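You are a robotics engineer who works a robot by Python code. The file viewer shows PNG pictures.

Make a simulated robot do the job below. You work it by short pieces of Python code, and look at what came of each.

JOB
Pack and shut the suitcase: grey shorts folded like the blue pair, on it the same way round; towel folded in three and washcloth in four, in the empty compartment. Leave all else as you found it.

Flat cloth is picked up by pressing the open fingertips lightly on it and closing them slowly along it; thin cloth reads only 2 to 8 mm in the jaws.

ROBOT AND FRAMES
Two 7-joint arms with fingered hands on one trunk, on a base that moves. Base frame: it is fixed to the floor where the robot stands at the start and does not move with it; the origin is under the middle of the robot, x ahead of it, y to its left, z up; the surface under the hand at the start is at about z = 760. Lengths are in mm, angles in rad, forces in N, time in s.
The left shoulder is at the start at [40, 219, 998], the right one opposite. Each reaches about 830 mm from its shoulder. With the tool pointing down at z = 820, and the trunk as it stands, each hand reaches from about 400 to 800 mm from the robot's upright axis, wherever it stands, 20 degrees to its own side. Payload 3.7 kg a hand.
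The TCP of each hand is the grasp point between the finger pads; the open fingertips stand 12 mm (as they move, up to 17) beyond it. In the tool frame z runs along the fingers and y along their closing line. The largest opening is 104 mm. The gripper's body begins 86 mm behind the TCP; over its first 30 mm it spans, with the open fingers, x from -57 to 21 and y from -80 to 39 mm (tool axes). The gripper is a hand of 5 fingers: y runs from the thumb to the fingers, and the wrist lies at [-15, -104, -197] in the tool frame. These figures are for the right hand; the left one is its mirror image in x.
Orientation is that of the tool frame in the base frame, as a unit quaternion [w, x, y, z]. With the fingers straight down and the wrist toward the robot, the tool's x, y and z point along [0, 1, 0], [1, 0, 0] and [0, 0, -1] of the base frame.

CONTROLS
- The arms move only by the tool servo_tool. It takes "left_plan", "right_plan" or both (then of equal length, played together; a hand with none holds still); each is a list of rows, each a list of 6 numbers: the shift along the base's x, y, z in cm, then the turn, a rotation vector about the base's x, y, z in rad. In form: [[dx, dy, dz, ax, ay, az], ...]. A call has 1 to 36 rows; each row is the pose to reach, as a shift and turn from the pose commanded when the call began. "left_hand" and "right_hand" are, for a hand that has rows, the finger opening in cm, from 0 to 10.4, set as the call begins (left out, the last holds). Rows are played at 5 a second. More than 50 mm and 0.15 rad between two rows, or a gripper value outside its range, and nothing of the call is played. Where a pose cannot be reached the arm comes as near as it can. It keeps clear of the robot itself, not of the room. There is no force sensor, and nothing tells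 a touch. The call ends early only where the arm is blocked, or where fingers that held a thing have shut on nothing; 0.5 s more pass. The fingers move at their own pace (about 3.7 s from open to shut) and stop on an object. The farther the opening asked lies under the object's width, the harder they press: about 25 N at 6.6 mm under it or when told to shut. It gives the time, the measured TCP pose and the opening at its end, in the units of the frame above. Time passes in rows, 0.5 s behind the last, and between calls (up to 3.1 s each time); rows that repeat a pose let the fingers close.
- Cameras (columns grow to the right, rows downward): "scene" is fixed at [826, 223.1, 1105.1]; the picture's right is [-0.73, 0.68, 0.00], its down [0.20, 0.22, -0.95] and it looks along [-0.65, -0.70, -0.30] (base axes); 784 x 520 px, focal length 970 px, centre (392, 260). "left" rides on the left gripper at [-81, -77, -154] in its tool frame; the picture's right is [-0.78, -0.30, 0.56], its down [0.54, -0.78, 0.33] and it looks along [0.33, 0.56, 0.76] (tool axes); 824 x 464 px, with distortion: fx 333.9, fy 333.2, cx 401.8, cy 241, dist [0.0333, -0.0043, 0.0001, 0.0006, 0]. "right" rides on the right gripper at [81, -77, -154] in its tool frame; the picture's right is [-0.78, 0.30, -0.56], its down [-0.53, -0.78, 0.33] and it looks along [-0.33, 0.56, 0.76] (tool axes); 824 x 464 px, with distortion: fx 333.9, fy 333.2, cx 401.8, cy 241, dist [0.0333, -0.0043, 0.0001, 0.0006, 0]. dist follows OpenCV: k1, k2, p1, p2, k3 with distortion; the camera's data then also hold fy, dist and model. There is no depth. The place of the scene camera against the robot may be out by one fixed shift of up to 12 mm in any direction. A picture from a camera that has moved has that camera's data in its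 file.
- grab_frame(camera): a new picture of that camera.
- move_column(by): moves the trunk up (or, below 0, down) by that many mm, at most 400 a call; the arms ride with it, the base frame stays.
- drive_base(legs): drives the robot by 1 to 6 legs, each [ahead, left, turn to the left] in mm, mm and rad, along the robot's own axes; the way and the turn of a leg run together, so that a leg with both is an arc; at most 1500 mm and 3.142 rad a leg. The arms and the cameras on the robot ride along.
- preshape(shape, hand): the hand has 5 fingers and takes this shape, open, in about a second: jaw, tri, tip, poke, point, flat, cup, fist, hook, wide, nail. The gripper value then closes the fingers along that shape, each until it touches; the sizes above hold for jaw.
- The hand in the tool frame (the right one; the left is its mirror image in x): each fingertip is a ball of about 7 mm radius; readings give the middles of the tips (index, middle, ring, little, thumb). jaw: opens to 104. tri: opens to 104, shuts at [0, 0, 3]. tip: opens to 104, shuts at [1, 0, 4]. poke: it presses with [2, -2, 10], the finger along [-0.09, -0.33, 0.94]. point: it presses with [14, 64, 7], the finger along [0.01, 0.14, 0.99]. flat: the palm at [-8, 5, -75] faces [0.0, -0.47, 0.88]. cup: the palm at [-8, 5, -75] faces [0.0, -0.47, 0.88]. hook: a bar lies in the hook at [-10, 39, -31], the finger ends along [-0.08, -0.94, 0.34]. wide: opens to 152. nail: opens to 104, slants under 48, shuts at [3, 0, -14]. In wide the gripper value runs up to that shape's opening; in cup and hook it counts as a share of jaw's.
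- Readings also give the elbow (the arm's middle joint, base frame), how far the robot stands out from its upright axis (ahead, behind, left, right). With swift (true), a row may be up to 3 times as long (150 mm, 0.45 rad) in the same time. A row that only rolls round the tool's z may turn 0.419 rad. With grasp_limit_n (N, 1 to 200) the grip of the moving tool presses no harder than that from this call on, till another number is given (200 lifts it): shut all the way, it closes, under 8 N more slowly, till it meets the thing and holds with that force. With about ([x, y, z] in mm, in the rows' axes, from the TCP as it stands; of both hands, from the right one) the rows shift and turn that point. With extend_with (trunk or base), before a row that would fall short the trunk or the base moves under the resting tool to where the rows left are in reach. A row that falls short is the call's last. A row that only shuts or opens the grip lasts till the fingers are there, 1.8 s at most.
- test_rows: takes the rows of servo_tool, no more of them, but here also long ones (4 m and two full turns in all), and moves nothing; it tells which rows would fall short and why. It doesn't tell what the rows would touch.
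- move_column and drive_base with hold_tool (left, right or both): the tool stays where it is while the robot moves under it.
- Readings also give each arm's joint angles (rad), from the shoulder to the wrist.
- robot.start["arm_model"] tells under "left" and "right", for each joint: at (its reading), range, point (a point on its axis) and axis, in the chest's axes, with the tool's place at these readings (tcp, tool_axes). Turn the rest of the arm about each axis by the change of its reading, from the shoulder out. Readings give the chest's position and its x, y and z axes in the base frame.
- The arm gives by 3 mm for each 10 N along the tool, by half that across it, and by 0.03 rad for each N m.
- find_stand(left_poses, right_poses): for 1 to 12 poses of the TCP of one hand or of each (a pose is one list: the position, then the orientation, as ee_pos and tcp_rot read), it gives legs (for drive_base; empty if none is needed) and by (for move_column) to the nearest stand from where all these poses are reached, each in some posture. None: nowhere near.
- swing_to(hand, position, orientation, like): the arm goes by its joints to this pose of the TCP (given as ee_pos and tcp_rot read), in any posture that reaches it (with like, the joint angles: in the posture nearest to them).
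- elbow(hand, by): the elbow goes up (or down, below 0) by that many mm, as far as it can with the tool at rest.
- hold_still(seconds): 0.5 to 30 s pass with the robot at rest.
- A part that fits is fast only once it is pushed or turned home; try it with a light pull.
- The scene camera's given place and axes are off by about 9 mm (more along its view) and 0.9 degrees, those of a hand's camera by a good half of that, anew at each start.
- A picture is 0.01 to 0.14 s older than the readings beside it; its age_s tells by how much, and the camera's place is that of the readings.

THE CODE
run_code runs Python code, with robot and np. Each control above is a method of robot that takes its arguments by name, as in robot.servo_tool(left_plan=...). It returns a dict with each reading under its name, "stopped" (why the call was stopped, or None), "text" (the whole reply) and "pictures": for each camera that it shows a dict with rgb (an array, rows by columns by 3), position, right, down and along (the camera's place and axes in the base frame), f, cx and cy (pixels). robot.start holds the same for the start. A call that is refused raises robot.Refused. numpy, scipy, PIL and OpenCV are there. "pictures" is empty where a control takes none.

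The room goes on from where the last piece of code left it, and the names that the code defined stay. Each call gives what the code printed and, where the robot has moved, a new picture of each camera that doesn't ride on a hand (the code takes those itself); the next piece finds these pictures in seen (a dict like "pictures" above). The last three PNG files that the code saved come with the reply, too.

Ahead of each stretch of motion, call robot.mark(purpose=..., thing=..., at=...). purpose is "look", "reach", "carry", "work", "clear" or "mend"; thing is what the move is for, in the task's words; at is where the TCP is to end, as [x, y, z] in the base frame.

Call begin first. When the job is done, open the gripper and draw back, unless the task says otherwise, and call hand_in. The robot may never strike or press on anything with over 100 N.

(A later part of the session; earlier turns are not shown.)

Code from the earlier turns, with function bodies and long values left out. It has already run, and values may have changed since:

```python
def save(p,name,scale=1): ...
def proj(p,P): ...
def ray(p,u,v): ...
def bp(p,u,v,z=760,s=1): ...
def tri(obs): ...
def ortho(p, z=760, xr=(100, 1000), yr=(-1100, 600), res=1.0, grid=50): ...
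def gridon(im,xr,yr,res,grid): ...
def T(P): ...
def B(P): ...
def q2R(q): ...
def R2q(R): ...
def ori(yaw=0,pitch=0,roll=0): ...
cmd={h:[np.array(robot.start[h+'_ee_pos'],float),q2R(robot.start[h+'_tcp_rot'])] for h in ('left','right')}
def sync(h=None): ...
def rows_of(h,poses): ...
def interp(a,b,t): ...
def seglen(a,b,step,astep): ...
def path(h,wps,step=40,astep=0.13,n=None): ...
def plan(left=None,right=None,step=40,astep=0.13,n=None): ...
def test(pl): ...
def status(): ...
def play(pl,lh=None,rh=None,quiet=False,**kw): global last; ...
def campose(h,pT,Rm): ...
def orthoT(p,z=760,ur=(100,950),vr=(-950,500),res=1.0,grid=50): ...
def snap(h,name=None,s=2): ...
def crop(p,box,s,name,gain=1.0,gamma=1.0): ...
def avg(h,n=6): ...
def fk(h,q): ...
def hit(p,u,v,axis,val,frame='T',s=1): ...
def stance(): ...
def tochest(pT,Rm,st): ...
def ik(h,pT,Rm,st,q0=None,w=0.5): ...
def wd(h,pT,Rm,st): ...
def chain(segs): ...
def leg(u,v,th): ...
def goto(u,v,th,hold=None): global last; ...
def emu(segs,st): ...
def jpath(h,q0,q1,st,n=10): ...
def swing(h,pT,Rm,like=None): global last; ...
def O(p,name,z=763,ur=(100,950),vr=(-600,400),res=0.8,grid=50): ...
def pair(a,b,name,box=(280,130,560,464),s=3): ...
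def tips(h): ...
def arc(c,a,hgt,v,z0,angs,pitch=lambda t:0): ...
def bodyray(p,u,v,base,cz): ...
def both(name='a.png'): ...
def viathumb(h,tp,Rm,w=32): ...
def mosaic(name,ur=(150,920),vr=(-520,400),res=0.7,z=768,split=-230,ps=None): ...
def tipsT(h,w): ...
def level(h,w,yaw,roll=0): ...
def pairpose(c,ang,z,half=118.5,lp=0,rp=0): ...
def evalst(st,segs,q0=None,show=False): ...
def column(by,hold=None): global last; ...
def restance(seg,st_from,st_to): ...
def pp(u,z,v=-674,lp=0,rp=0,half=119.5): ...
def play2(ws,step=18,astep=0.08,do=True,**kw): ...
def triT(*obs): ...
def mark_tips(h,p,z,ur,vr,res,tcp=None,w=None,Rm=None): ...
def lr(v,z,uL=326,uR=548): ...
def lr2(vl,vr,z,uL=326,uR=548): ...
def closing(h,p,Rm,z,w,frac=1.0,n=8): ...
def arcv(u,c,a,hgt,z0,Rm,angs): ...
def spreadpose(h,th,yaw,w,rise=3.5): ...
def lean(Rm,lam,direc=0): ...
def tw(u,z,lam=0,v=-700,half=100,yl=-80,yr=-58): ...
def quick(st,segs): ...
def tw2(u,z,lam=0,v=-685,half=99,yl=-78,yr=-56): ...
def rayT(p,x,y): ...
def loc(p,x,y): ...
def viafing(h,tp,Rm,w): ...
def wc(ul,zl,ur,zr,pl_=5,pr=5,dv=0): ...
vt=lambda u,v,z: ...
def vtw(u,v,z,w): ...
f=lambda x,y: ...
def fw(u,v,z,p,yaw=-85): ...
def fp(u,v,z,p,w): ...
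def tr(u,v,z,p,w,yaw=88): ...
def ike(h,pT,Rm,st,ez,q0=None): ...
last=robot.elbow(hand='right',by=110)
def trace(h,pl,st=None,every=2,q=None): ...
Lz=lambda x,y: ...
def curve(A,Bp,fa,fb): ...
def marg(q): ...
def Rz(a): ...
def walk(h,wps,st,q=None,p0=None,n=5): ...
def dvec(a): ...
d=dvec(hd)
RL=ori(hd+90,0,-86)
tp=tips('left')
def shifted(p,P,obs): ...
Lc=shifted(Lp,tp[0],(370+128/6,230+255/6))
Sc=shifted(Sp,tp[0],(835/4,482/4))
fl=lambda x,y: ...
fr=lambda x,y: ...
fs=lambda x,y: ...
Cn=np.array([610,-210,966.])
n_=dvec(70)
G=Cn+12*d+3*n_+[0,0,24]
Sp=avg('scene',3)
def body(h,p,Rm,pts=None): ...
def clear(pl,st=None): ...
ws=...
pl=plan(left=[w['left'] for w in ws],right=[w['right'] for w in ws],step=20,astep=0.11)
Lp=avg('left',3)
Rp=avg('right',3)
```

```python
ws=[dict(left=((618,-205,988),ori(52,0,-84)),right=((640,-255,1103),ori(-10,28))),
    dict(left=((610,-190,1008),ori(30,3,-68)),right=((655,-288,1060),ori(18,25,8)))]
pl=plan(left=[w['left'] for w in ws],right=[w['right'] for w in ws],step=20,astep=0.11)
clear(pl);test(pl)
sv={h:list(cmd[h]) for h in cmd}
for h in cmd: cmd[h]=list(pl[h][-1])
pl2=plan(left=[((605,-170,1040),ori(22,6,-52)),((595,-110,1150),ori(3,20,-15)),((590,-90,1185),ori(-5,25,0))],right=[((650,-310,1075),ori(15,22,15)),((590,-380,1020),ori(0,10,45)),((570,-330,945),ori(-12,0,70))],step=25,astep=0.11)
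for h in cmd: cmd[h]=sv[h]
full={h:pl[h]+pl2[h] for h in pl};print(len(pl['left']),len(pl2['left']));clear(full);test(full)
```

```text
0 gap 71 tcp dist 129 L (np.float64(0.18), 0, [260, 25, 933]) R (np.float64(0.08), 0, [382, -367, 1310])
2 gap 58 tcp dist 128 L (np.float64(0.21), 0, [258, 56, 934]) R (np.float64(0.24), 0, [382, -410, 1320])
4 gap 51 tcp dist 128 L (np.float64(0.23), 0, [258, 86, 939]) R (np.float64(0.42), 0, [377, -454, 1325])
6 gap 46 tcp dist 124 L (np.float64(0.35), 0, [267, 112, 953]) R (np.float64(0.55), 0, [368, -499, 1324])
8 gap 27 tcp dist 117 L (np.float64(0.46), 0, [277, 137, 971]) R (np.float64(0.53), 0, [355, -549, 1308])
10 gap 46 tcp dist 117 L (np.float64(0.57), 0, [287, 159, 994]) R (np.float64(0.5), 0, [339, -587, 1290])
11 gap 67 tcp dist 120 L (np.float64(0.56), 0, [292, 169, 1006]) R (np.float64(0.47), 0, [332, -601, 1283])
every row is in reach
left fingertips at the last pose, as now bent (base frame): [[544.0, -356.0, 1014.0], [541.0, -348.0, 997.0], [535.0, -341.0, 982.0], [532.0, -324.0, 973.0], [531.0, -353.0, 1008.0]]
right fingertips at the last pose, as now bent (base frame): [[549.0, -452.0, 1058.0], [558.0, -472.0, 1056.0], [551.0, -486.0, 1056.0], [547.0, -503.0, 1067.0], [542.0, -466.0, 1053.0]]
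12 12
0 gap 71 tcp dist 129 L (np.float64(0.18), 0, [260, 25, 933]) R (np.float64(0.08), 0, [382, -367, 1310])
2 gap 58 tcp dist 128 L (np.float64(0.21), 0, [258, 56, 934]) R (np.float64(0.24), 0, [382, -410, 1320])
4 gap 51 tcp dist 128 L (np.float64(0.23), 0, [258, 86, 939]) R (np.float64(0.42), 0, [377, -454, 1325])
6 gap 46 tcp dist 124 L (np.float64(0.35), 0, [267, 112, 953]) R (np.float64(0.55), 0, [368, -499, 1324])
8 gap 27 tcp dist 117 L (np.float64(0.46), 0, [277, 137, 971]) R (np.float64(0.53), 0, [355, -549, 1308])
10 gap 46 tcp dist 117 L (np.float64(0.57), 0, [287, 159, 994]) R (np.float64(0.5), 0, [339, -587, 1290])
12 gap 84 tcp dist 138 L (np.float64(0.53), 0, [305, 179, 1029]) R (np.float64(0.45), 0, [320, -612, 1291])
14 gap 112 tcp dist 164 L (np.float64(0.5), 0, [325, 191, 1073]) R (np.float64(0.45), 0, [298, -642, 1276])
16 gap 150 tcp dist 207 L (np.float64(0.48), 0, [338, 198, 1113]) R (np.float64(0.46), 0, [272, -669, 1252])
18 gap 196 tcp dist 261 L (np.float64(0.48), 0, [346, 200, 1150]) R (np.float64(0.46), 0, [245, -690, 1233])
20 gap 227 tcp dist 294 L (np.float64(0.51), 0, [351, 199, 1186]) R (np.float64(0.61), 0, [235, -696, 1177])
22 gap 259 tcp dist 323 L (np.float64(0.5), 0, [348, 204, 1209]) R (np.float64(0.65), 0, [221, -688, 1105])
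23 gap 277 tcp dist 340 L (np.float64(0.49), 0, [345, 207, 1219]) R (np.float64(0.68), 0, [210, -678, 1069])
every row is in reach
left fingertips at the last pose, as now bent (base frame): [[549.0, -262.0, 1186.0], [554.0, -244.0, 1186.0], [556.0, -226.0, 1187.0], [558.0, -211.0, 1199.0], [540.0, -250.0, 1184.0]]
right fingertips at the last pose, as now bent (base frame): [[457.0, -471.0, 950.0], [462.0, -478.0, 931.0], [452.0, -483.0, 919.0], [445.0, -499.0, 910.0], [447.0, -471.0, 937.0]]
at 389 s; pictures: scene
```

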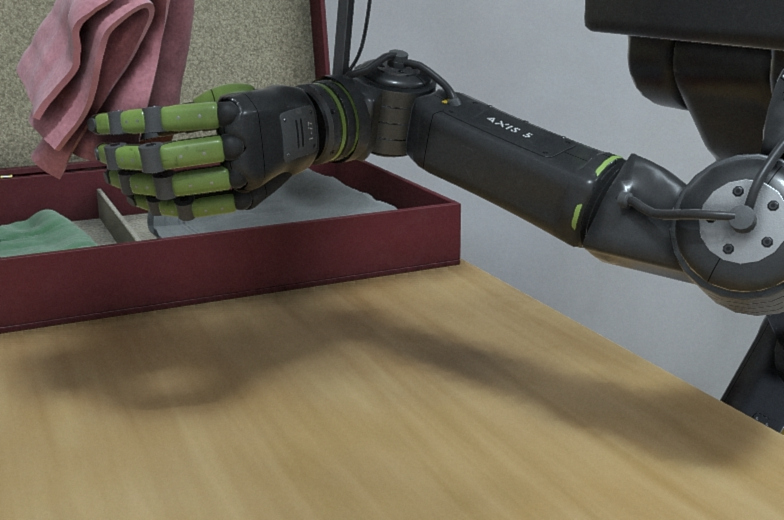

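```python
robot.mark(purpose='mend',thing='washcloth',at=B([590,-90,1185]).tolist())
play(pl,quiet=True)
pl2=plan(left=[((605,-170,1040),ori(22,6,-52)),((595,-110,1150),ori(3,20,-15)),((590,-90,1185),ori(-5,25,0))],right=[((645,-305,1070),ori(15,22,15)),((600,-350,1020),ori(0,10,45)),((570,-320,955),ori(-12,0,70))],step=22,astep=0.10)
a=tuple(cmd['left']);b=tuple(cmd['right'])
pl2={'left':[interp(a,pl2['left'][0],s) for s in (0.1,0.3,0.6)]+pl2['left'],'right':[interp(b,pl2['right'][0],s) for s in (0.1,0.3,0.6)]+pl2['right']}
play(pl2,rh=44)
```

```text
left T [ 589.8  -90.7 1185.6] err [-0.2 -0.7  0.6] ang 0.006 w 1.4 q [1.55, 0.65, -1.12, 2.04, 0.73, -1.57, 1.12] elb [ 354.4  203.3 1206. ]
right T [ 569.9 -321.1  956.1] err [-0.1 -1.1  1.1] ang 0.006 w 43.8 q [0.73, 1.04, -1.16, 1.88, 0.19, -0.14, 2.28] elb [ 215.4 -677.8 1076.8]
t 396.1 stopped None base [-8.8, -204.1, -0.28] chest [-3.0, -202.3, 1201.1]
at 396 s; pictures: scene
```

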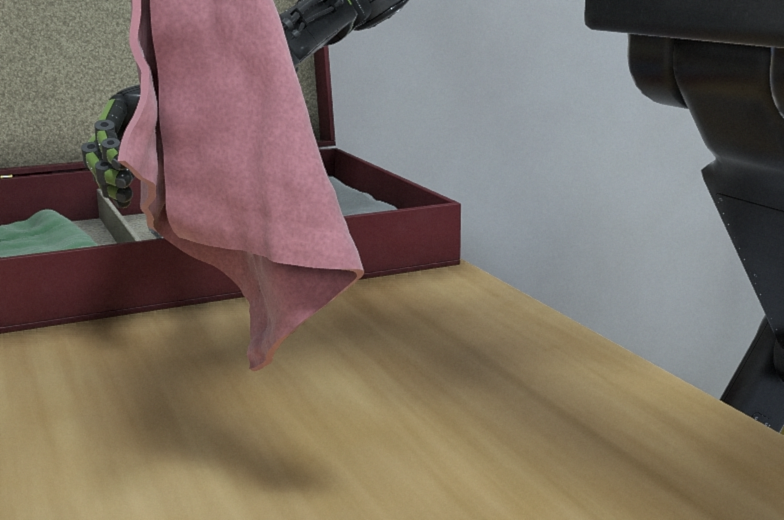

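```python
Lp=avg('left');Rp=avg('right');Sp=avg('scene')
both('a.png');crop(Sp,(50,0,450,420),3,'s.png',1.15)
print(tips('right').round())
```

```text
[[ 599. -321.  960.]
 [ 598. -327.  944.]
 [ 597. -337.  931.]
 [ 595. -353.  920.]
 [ 541. -312.  955.]]
at 401 s; pictures: a.png, s.png
```

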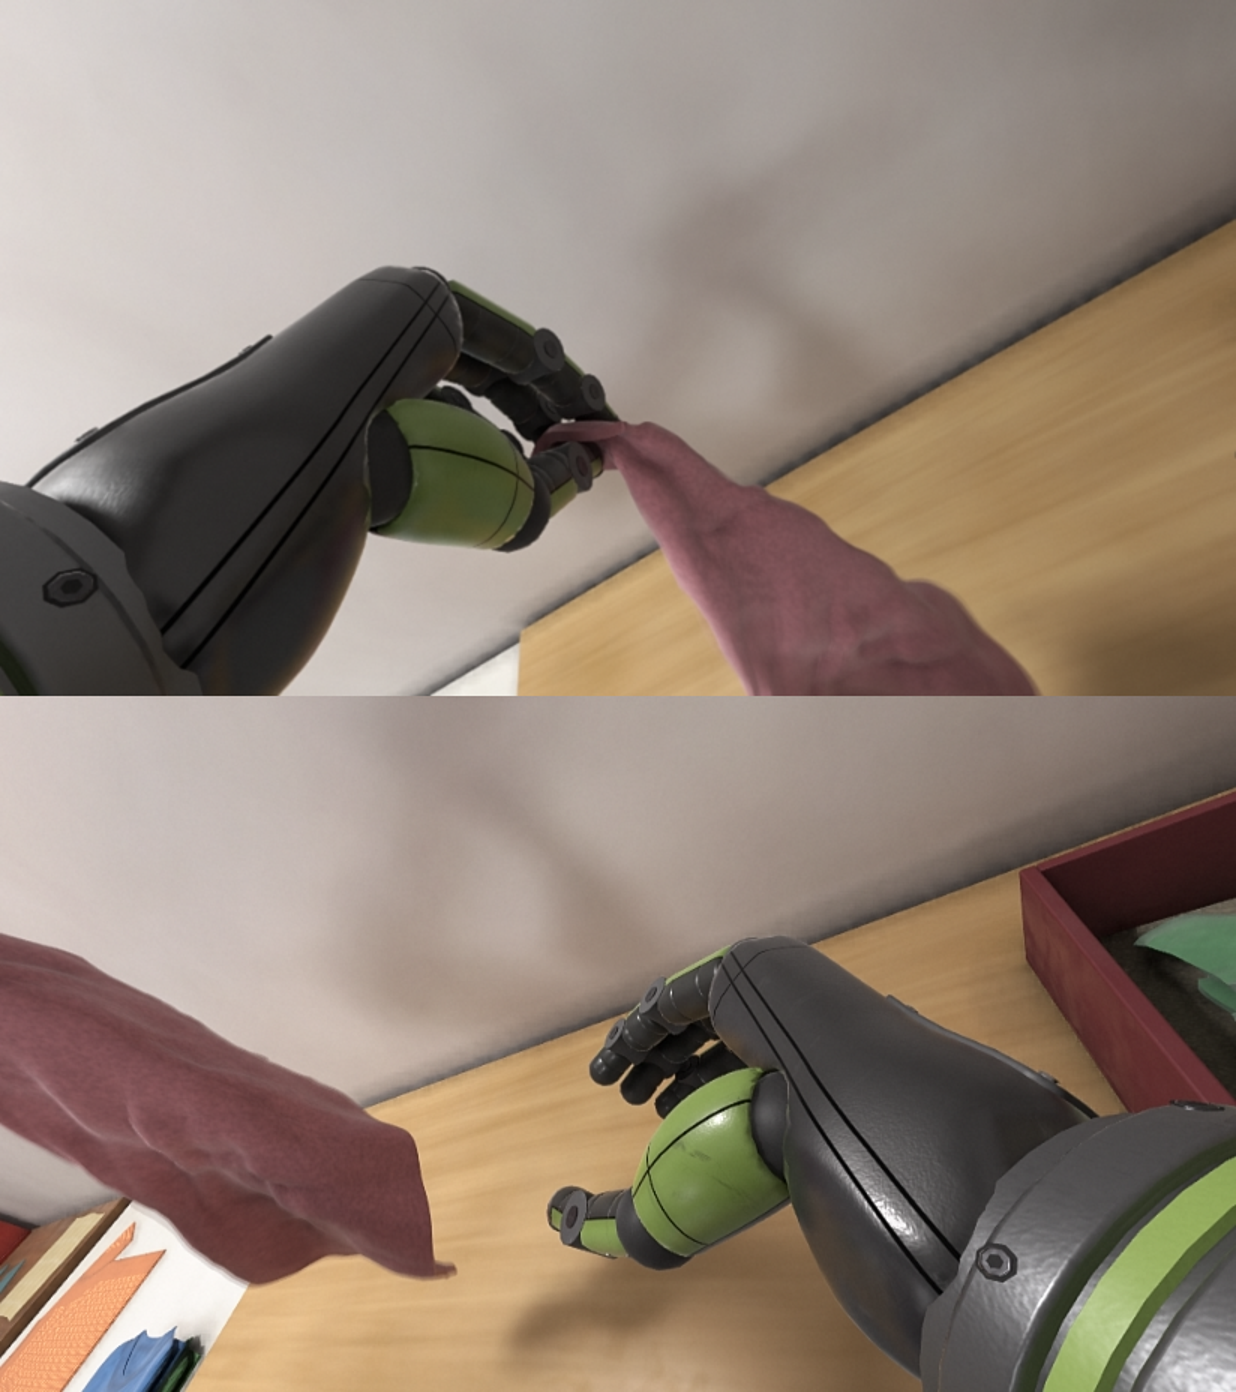

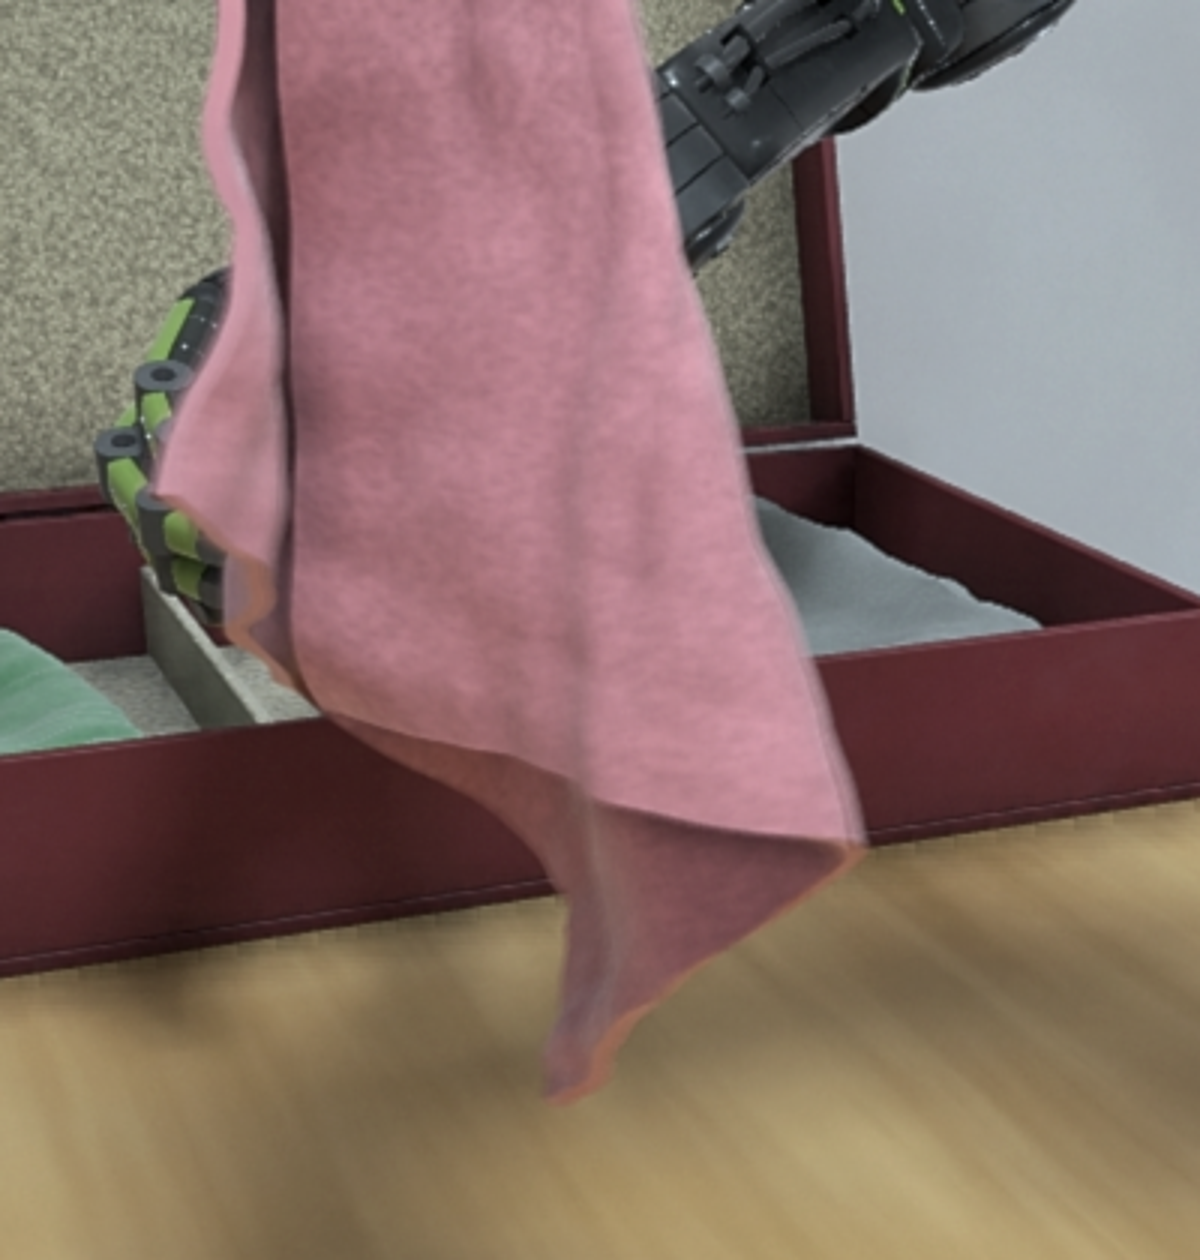

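```python
Lp=avg('left',3);Rp=avg('right',3);Sp=avg('scene',3)
crop(Rp,(0,130,340,420),4,'a.png',1.7);crop(Sp,(80,0,400,400),3.3,'s.png',1.15);crop(Lp,(330,230,730,464),3.3,'b.png',1.6)
```

```text
at 402 s; pictures: a.png, s.png, b.png
```

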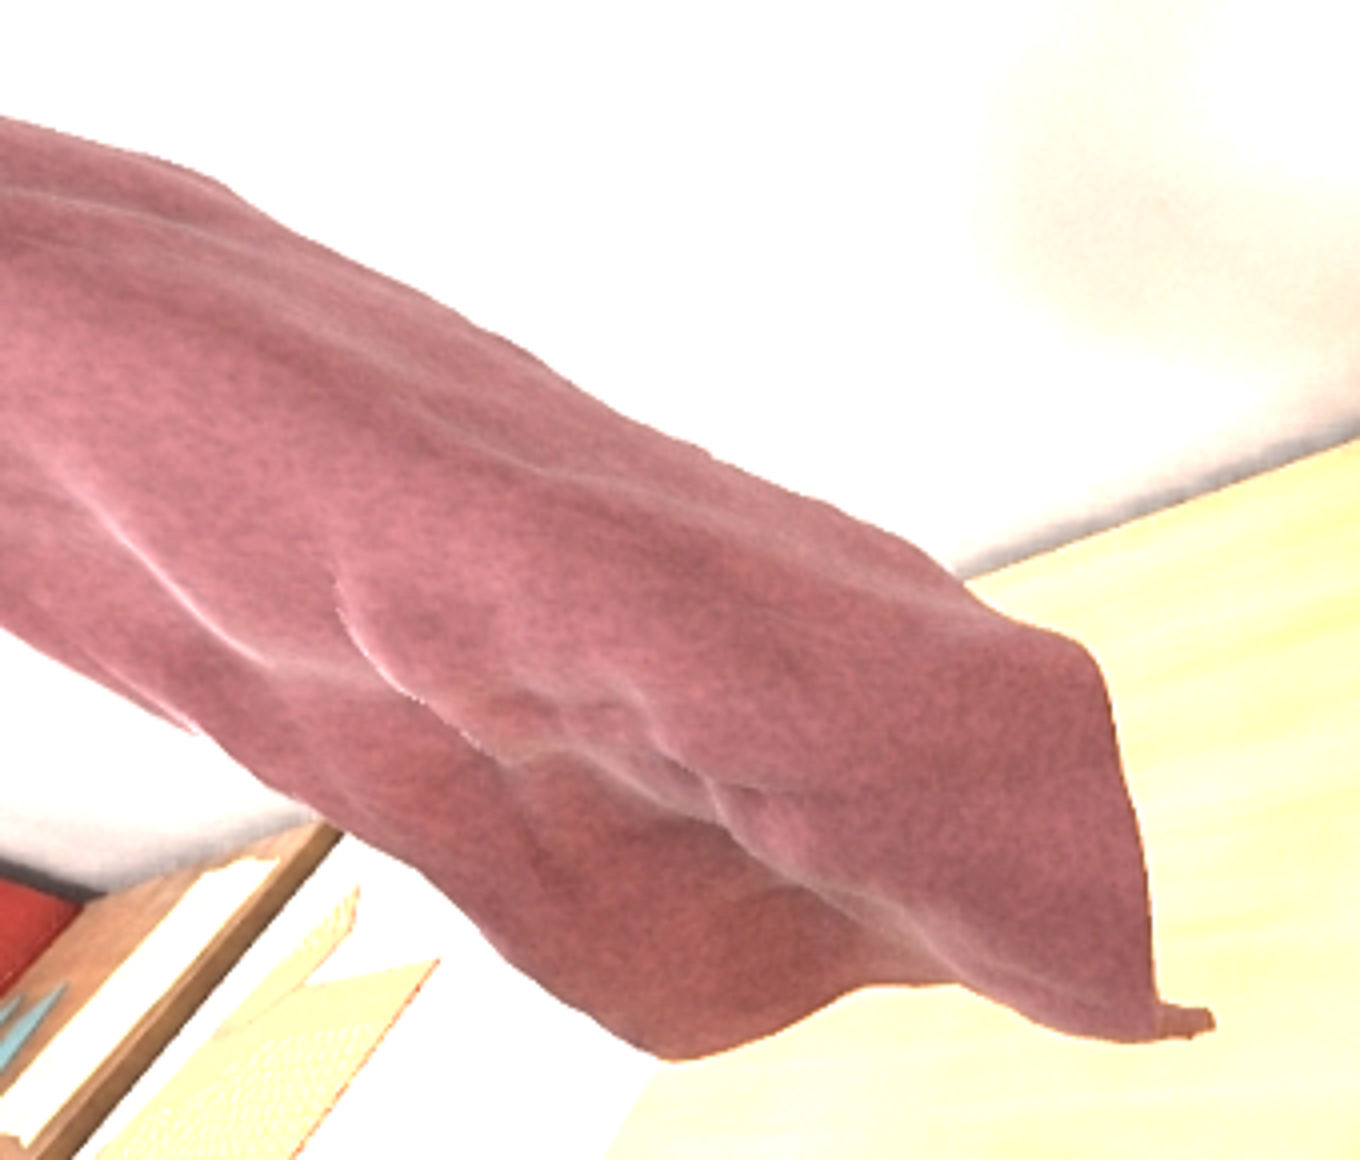

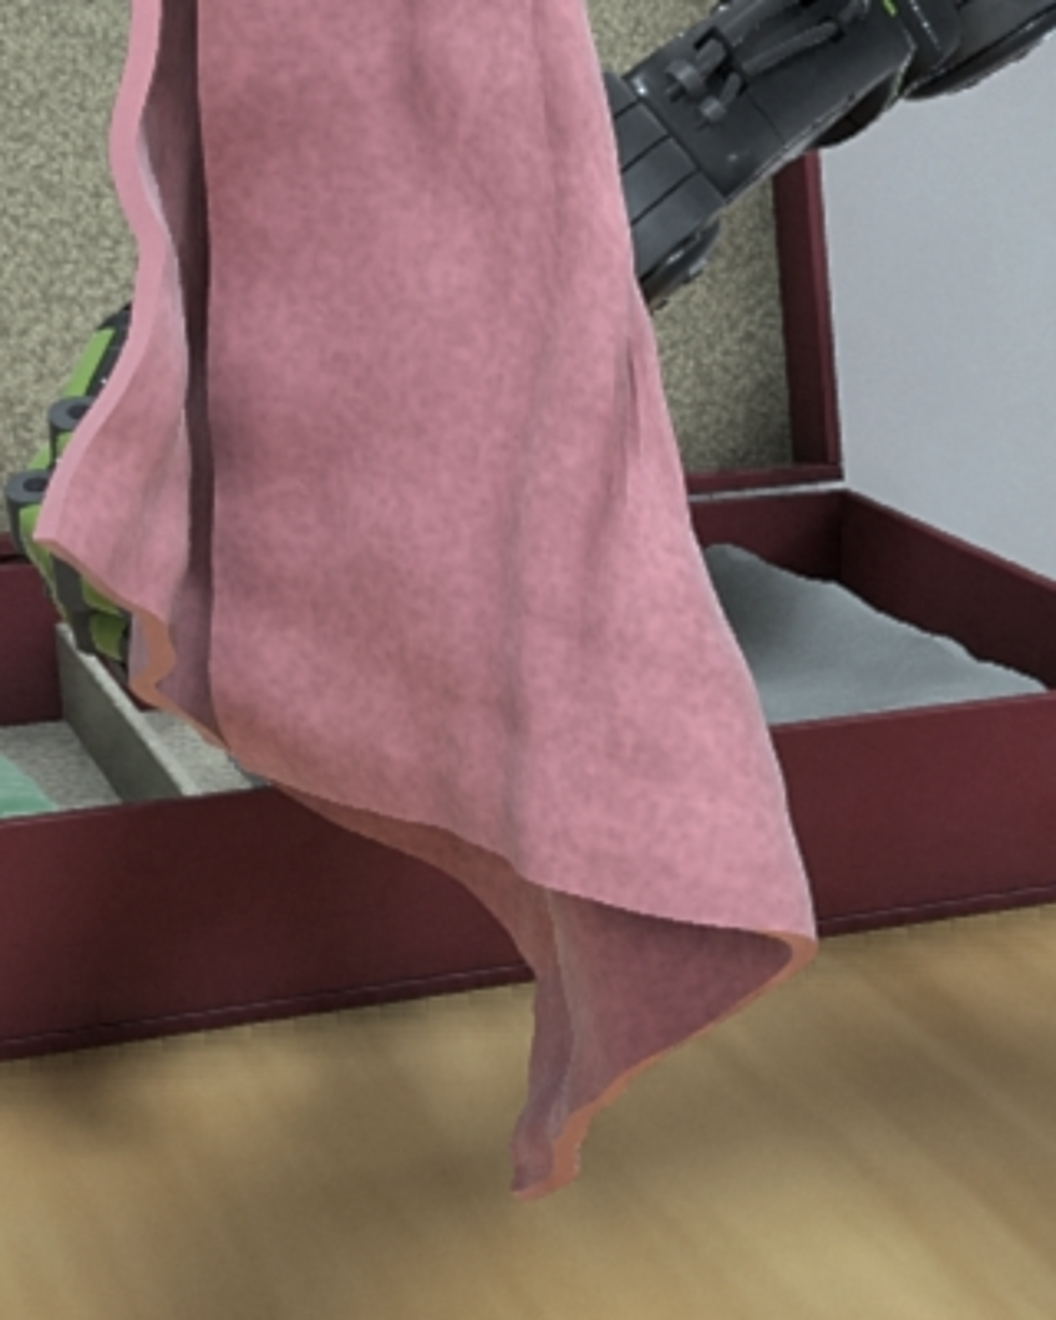

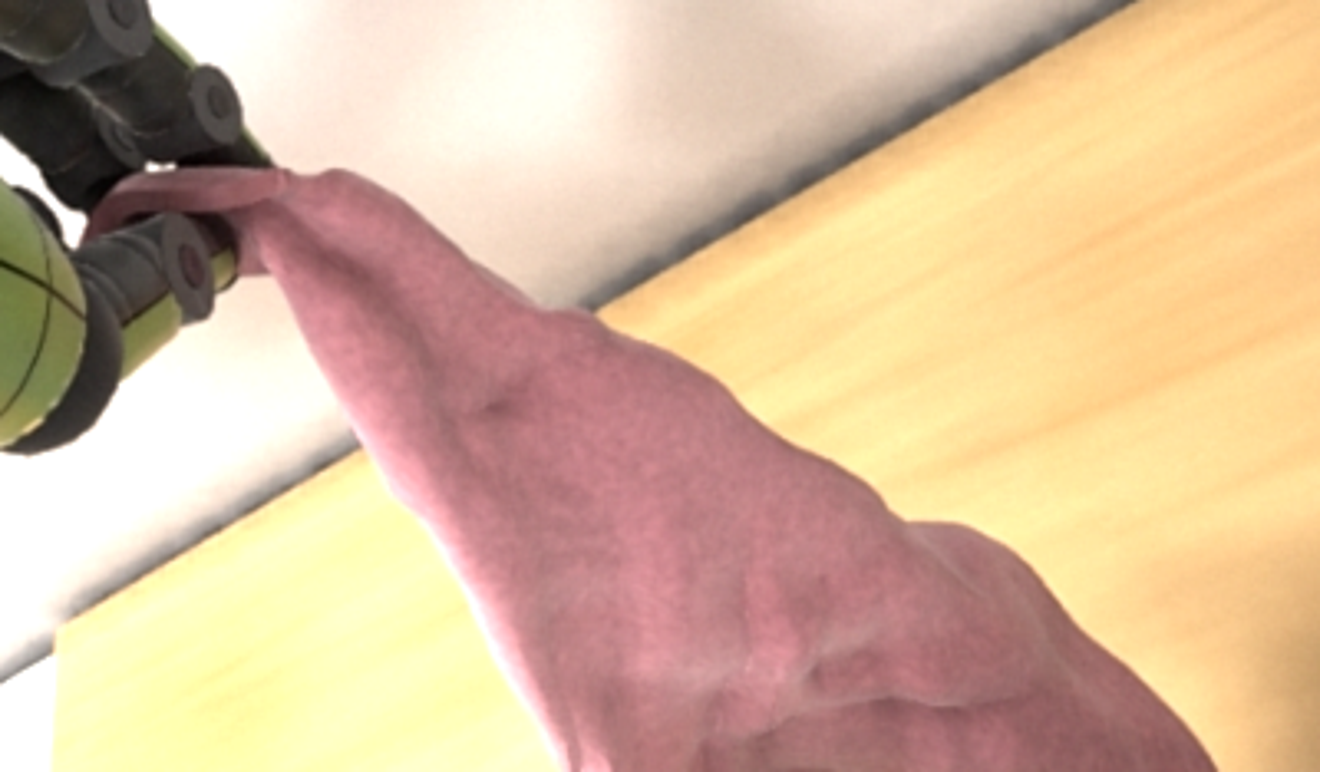

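```python
for Rn in (ori(-65,10,45),ori(-75,15,40),ori(-80,10,50)):
    pl=plan(left=[((600,-100,1180),Rn)],step=20,astep=0.09)
    q,m,e,el,ez=walk('left',[((600,-100,1180),Rn)],stance());print(len(pl['left']),q.round(2),round(m,2),round(e,1),el.round())
    test(pl)
```

```text
14 [ 1.6  0.8 -1.3  2.   1.1 -1.  -0.2] 0.55 0.0 [ 326.  231. 1224.]
every row is in reach
left fingertips at the last pose, as now bent (base frame): [[544.0, -272.0, 1171.0], [559.0, -270.0, 1186.0], [568.0, -262.0, 1200.0], [569.0, -263.0, 1219.0], [548.0, -262.0, 1180.0]]
15 [ 1.5  0.8 -1.1  1.9  1.4 -0.9 -0.6] 0.66 0.0 [ 315.  244. 1200.]
every row is in reach
left fingertips at the last pose, as now bent (base frame): [[542.0, -272.0, 1172.0], [558.0, -272.0, 1186.0], [569.0, -265.0, 1199.0], [572.0, -265.0, 1217.0], [548.0, -262.0, 1180.0]]
17 [ 1.6  0.9 -1.2  1.9  1.3 -0.8 -0.6] 0.58 0.0 [ 308.  251. 1213.]
every row is in reach
left fingertips at the last pose, as now bent (base frame): [[543.0, -271.0, 1171.0], [556.0, -272.0, 1187.0], [566.0, -267.0, 1202.0], [565.0, -268.0, 1221.0], [548.0, -262.0, 1180.0]]
at 402 s; pictures: scene
```

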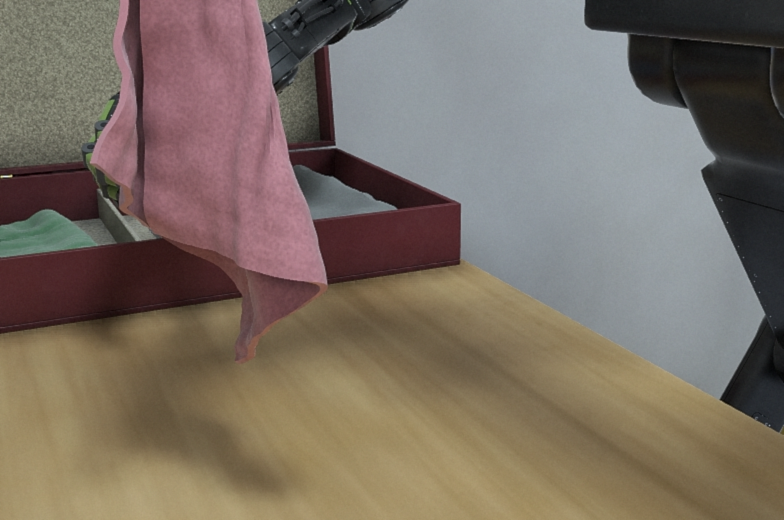

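```python
robot.mark(purpose='mend',thing='washcloth',at=B([590,-100,1185]).tolist())
def ease(a,b,n): return [interp(a,b,0.5-0.5*np.cos(np.pi*(i+1)/n)) for i in range(n)]
pl={'left':ease(tuple(cmd['left']),(B([590,-100,1185]),ori(-82,10,48)),18)}
play(pl)
```

```text
left T [ 589.9 -100.6 1185.2] err [-0.1 -0.6  0.2] ang 0.004 w 1.2 q [1.63, 0.88, -1.25, 1.95, 1.41, -0.84, -0.62] elb [ 306.7  257.  1219. ]
right T [ 569.8 -320.4  955.9] err [-0.2 -0.4  0.9] ang 0.007 w 43.8 q [0.74, 1.04, -1.17, 1.89, 0.2, -0.15, 2.28] elb [ 215.7 -678.8 1076.1]
t 405.9 stopped None base [-8.8, -204.1, -0.28] chest [-2.6, -201.7, 1198.8]
at 406 s; pictures: scene
```

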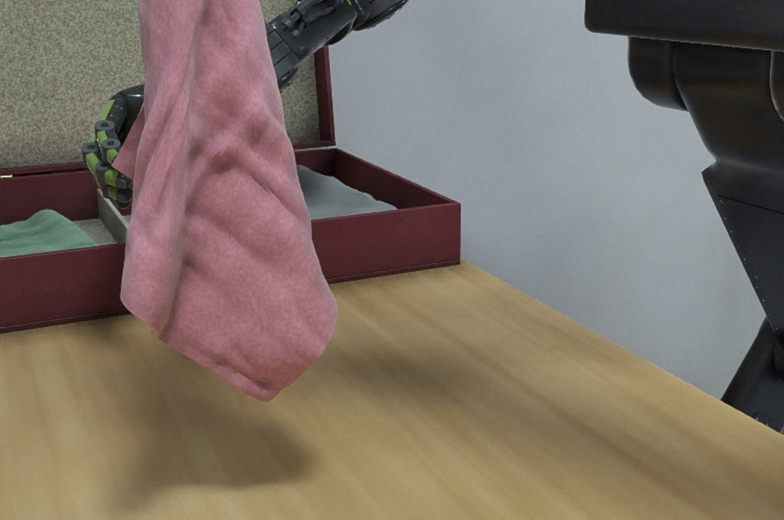

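```python
Lp=avg('left',2);Rp=avg('right',2);Sp=avg('scene',2)
both('a.png');crop(Sp,(20,0,400,400),3.3,'s.png',1.15)
```

```text
at 407 s; pictures: a.png, s.png
```

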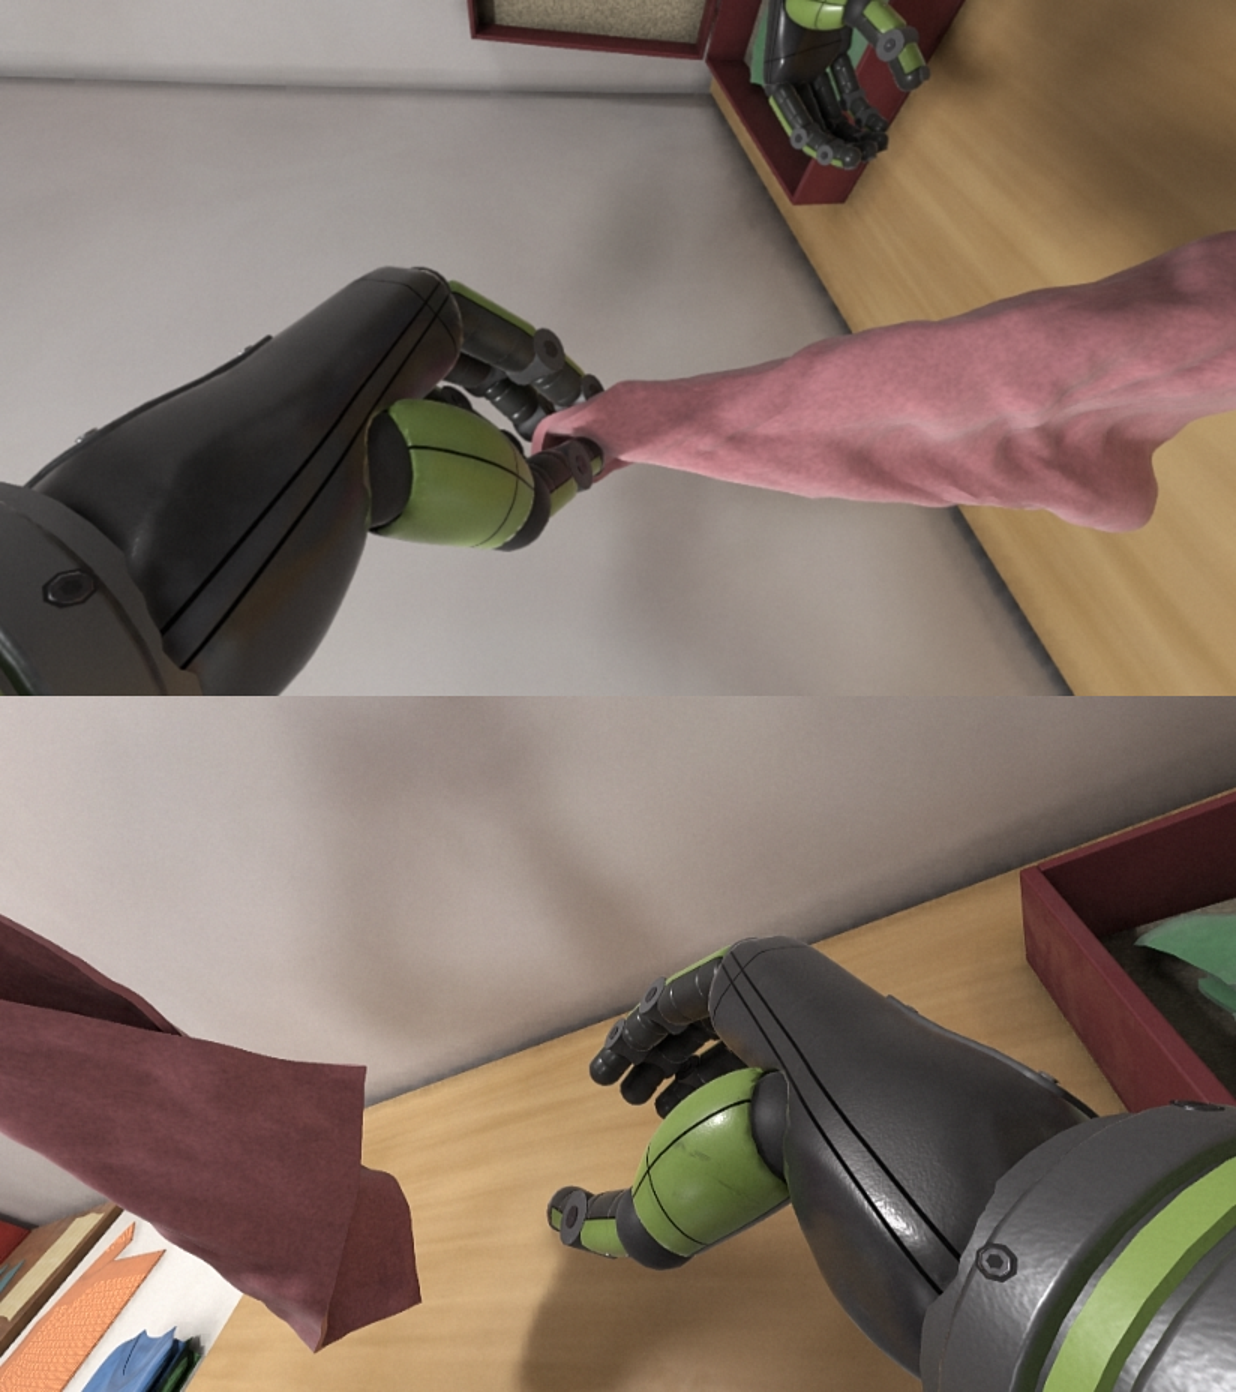

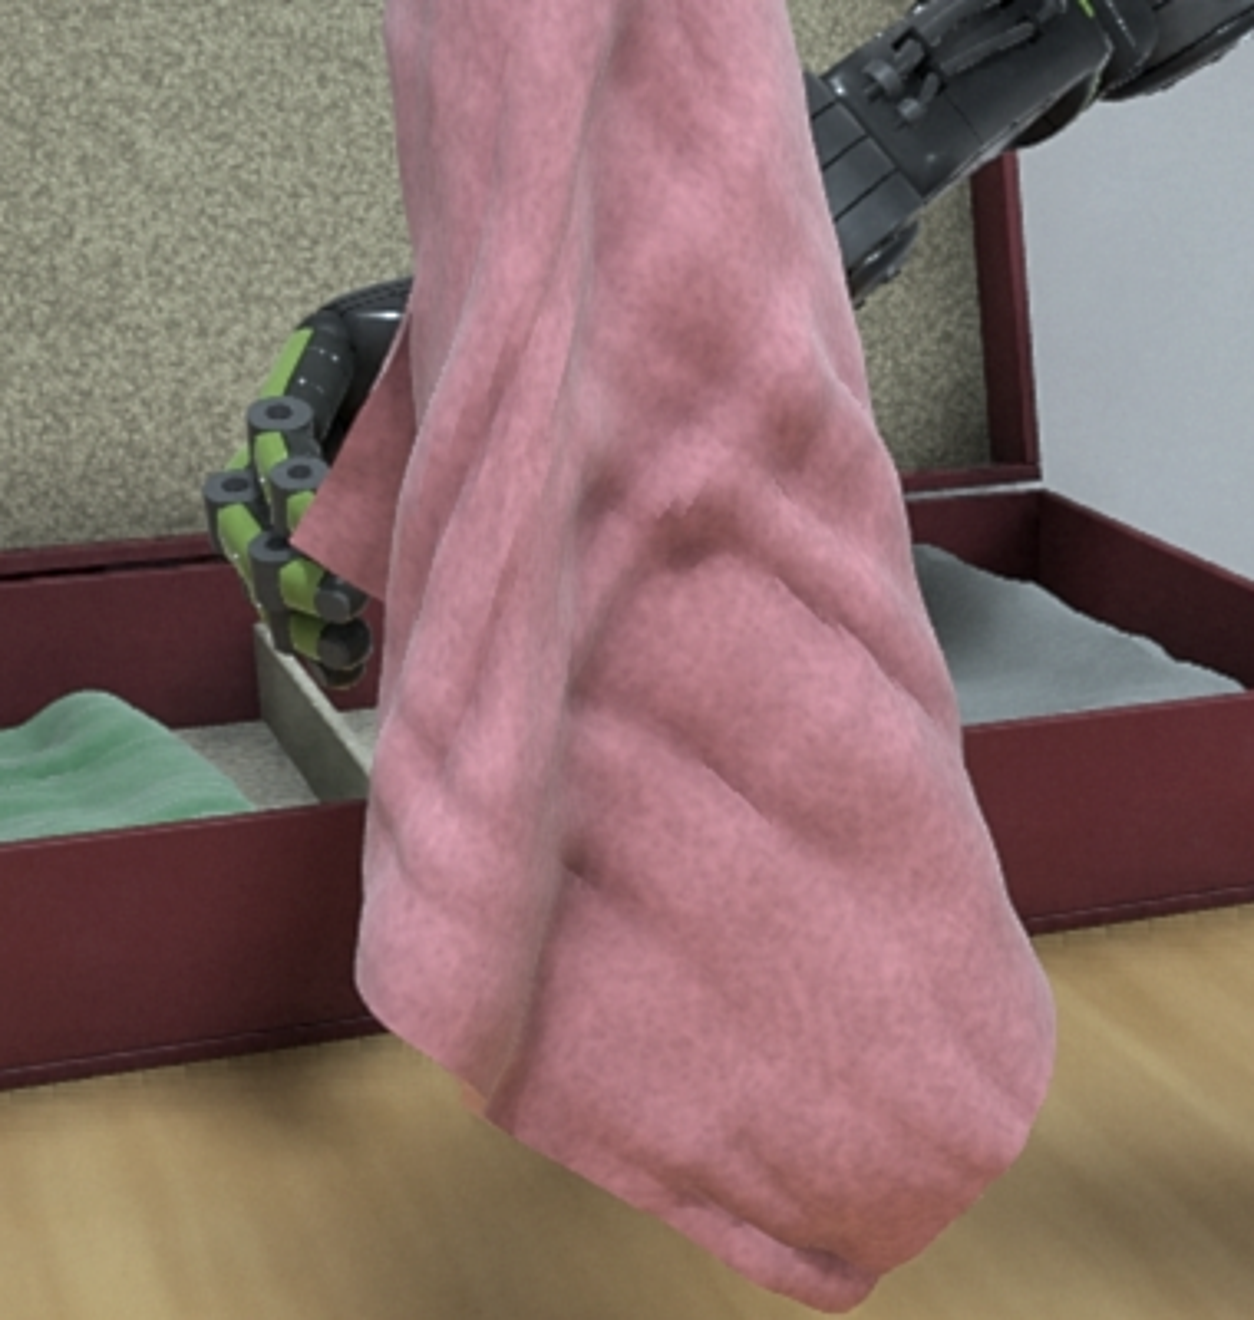

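```python
Rp=avg('right',3);Sp=avg('scene',3)
tp=tips('right')
print('scene tips',((proj(Sp,B(tp))-[60,60])*7).round().tolist())
print('right tips',((proj(Rp,B(tp))-[100,180])*3.6).round().tolist())
crop(Rp,(100,180,470,450),3.6,'a.png',1.4);crop(Sp,(60,60,200,240),7,'s.png',1.2)
```

```text
scene tips [[296.0, 649.0], [308.0, 779.0], [306.0, 880.0], [310.0, 938.0], [835.0, 662.0]]
right tips [[1097.0, 284.0], [1171.0, 333.0], [1259.0, 366.0], [1372.0, 391.0], [1013.0, 630.0]]
at 407 s; pictures: a.png, s.png
```

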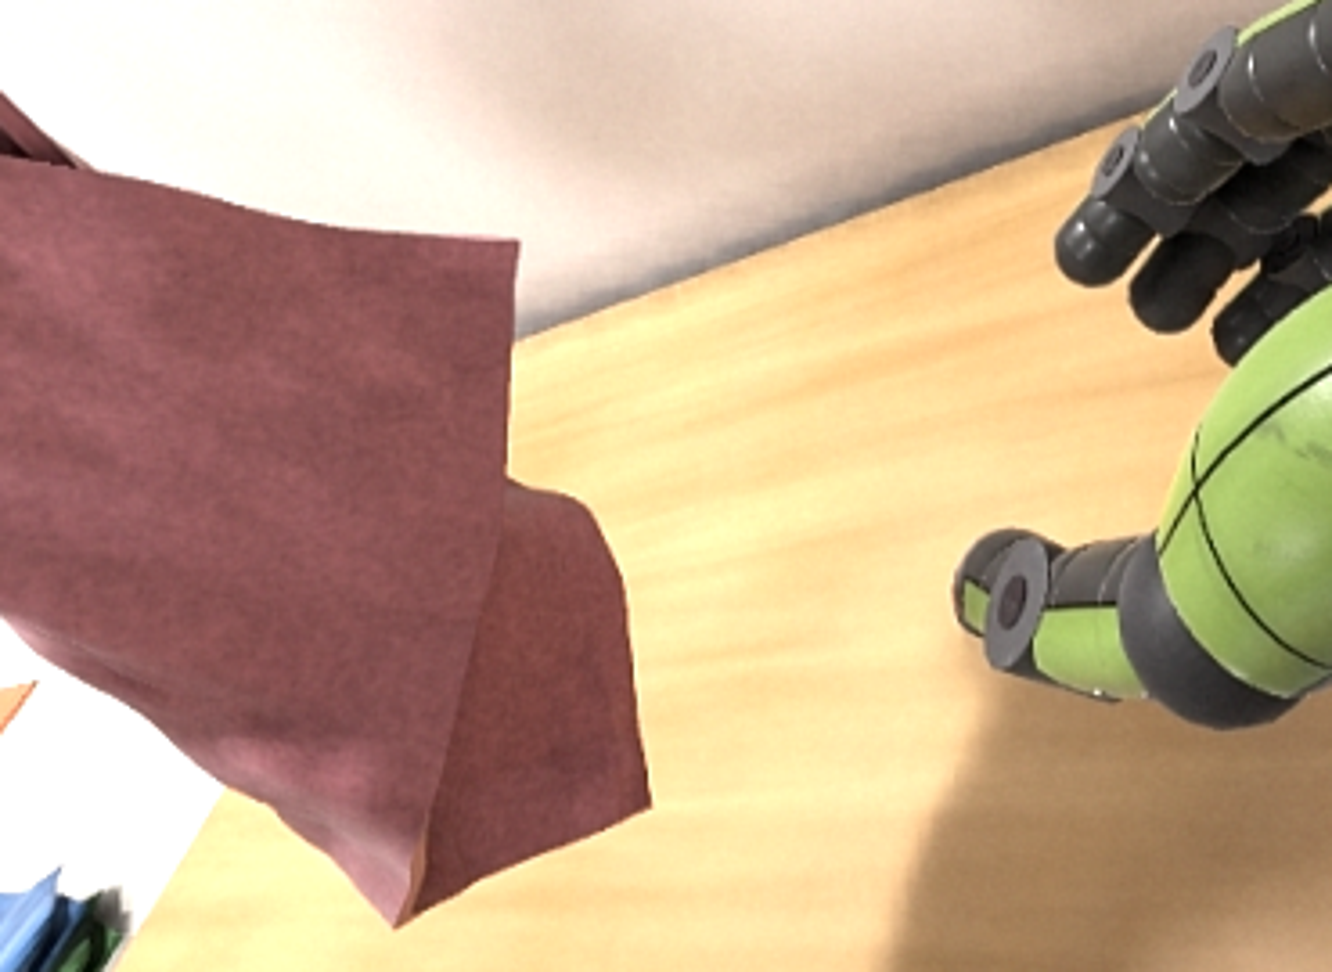

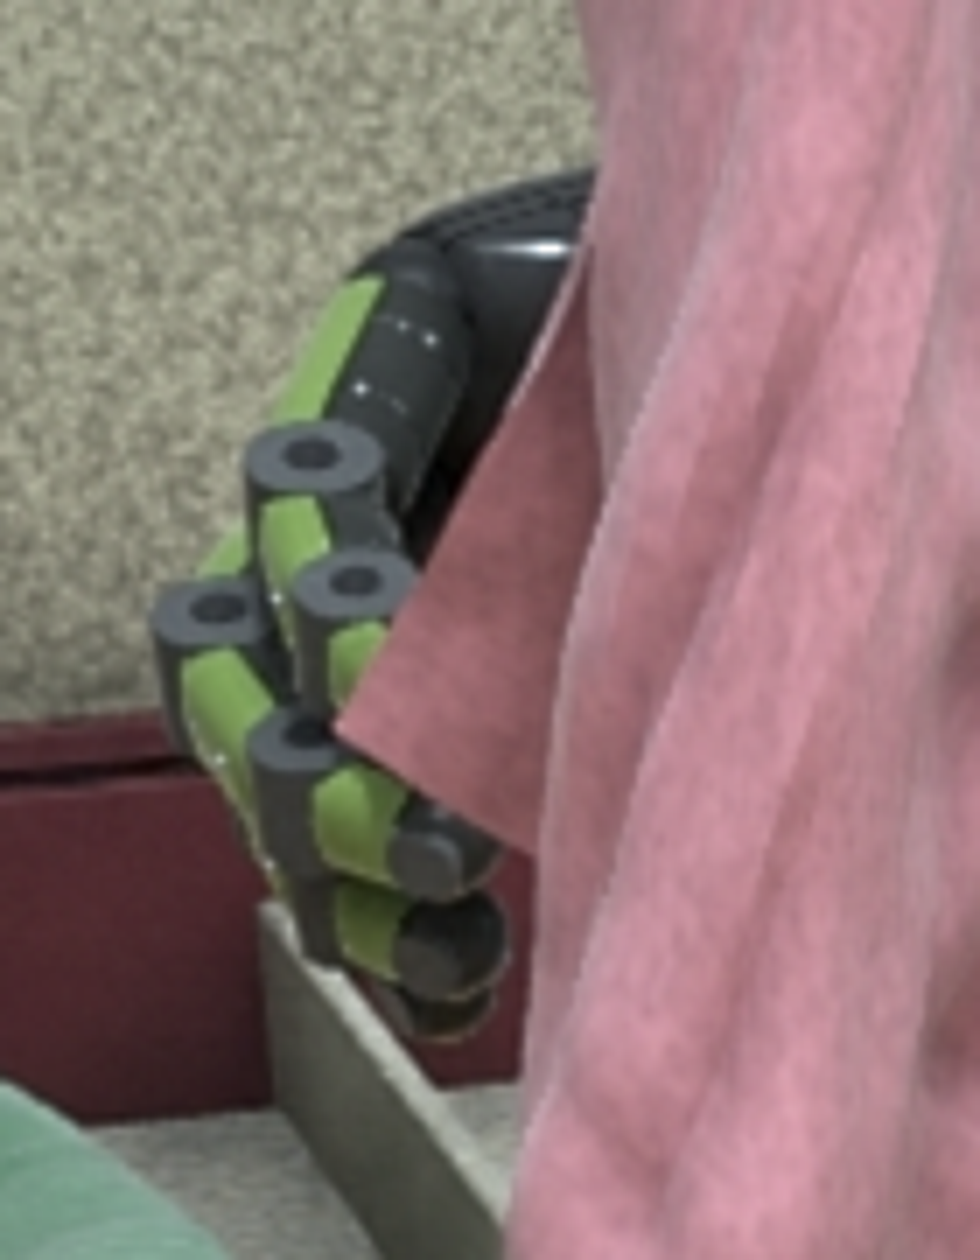

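```python
Rc=shifted(Rp,tp[0],(100+1092/3.6,180+250/3.6));Sc=shifted(Sp,tp[2],(60+452/7,60+945/7))
fr=lambda x,y:(Rc,100+x/3.6,180+y/3.6)
fs=lambda x,y:(Sc,60+x/7,60+y/7)
print('corner',triT(fr(518,241),fs(336,727)))
print('up');curve([(420,570),(510,400),(585,240)],[(518,241),(350,230),(200,190),(0,160)],fs,fr)
print('low');curve([(430,790),(530,850)],[(518,241),(510,400),(495,560),(430,830)],fs,fr)
fs2=lambda x,y:(Sc,20+x/3.3,y/3.3)
print('fold',triT(fr(398,925),fs2(1050,1060)))
```

```text
corner (array([ 635.4, -173.8,  988.2]), [array([-0.1, -2.7]), array([3. , 2.1])])
up
(420, 570) [ 638. -123. 1012.] [[-0.1 -0.1]
 [ 0.   0. ]] [311. 219.]
(510, 400) [ 627. -137. 1023.] [[ 0.1  0.1]
 [-0.  -0.1]] [271. 209.]
(585, 240) [ 618. -146. 1035.] [[ 0.1  0.1]
 [-0.  -0.2]] [216. 194.]
low
(430, 790) [ 630. -171.  984.] [[ 0.4  0.3]
 [ 0.  -0.4]] [517. 266.]
(530, 850) [ 622. -169.  978.] [[ 0.1  0.1]
 [ 0.  -0.1]] [515. 308.]
fold (array([518.4, -89.5, 893.3]), [array([ 0.6, -0.6]), array([ 0.9, -0.3])])
at 407 s; pictures: none, as the robot has not moved
```

```python
PL=np.array([555,-115,1185.]);RLn=ori(-106,10,48)
Cn=PL+Rz(-24)@(np.array([635,-174,988.])-[590,-100,1185])
RR=ori(18,-8,62);zr=T(RR[:,2]);bis=Rz(-24)@np.array([-0.7,0.69,0.19])
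G=Cn+28*bis-3*zr;S=G-75*zr
print(Cn,G,S)
pl={'left':ease(tuple(cmd['left']),(B(PL),RLn),12),'right':ease(tuple(cmd['right']),(B(S),RR),12)}
clear(pl);r=test(pl)
print(walk('right',[(S,RR),(G,RR)],stance()))
```

```text
[ 566.  -200.9  988. ] [ 557.2 -177.6  994.7] [ 587.4 -236.8 1029.6]
0 gap 280 tcp dist 317 L (np.float64(0.59), 0, [304, 254, 1217]) R (np.float64(0.66), 0, [219, -677, 1077])
2 gap 266 tcp dist 301 L (np.float64(0.6), 0, [302, 256, 1215]) R (np.float64(0.69), 0, [243, -677, 1107])
4 gap 242 tcp dist 273 L (np.float64(0.62), 0, [301, 258, 1209]) R (np.float64(0.62), 0, [280, -665, 1159])
6 gap 214 tcp dist 242 L (np.float64(0.65), 0, [301, 258, 1203]) R (np.float64(0.47), 0, [314, -638, 1203])
8 gap 191 tcp dist 216 L (np.float64(0.67), 0, [303, 256, 1197]) R (np.float64(0.37), 0, [338, -609, 1229])
10 gap 177 tcp dist 202 L (np.float64(0.69), 0, [304, 255, 1194]) R (np.float64(0.32), 0, [350, -590, 1239])
11 gap 175 tcp dist 200 L (np.float64(0.7), 0, [304, 255, 1193]) R (np.float64(0.32), 0, [352, -588, 1240])
every row is in reach
left fingertips at the last pose, as now bent (base frame): [[492.0, -270.0, 1176.0], [504.0, -277.0, 1192.0], [515.0, -276.0, 1206.0], [516.0, -276.0, 1225.0], [501.0, -265.0, 1185.0]]
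right fingertips at the last pose, as now bent (base frame): [[526.0, -380.0, 1032.0], [527.0, -388.0, 1017.0], [529.0, -399.0, 1005.0], [532.0, -417.0, 996.0], [469.0, -393.0, 1031.0]]
(array([ 1.6,  0.6, -2.1,  1.5,  0.1,  0.4,  2.7]), np.float64(0.34041919399231313), np.float64(0.0034870094240760235), array([ 363.2, -573.4, 1212.2]), np.float64(1120.2716494802103))
at 407 s; pictures: scene
```

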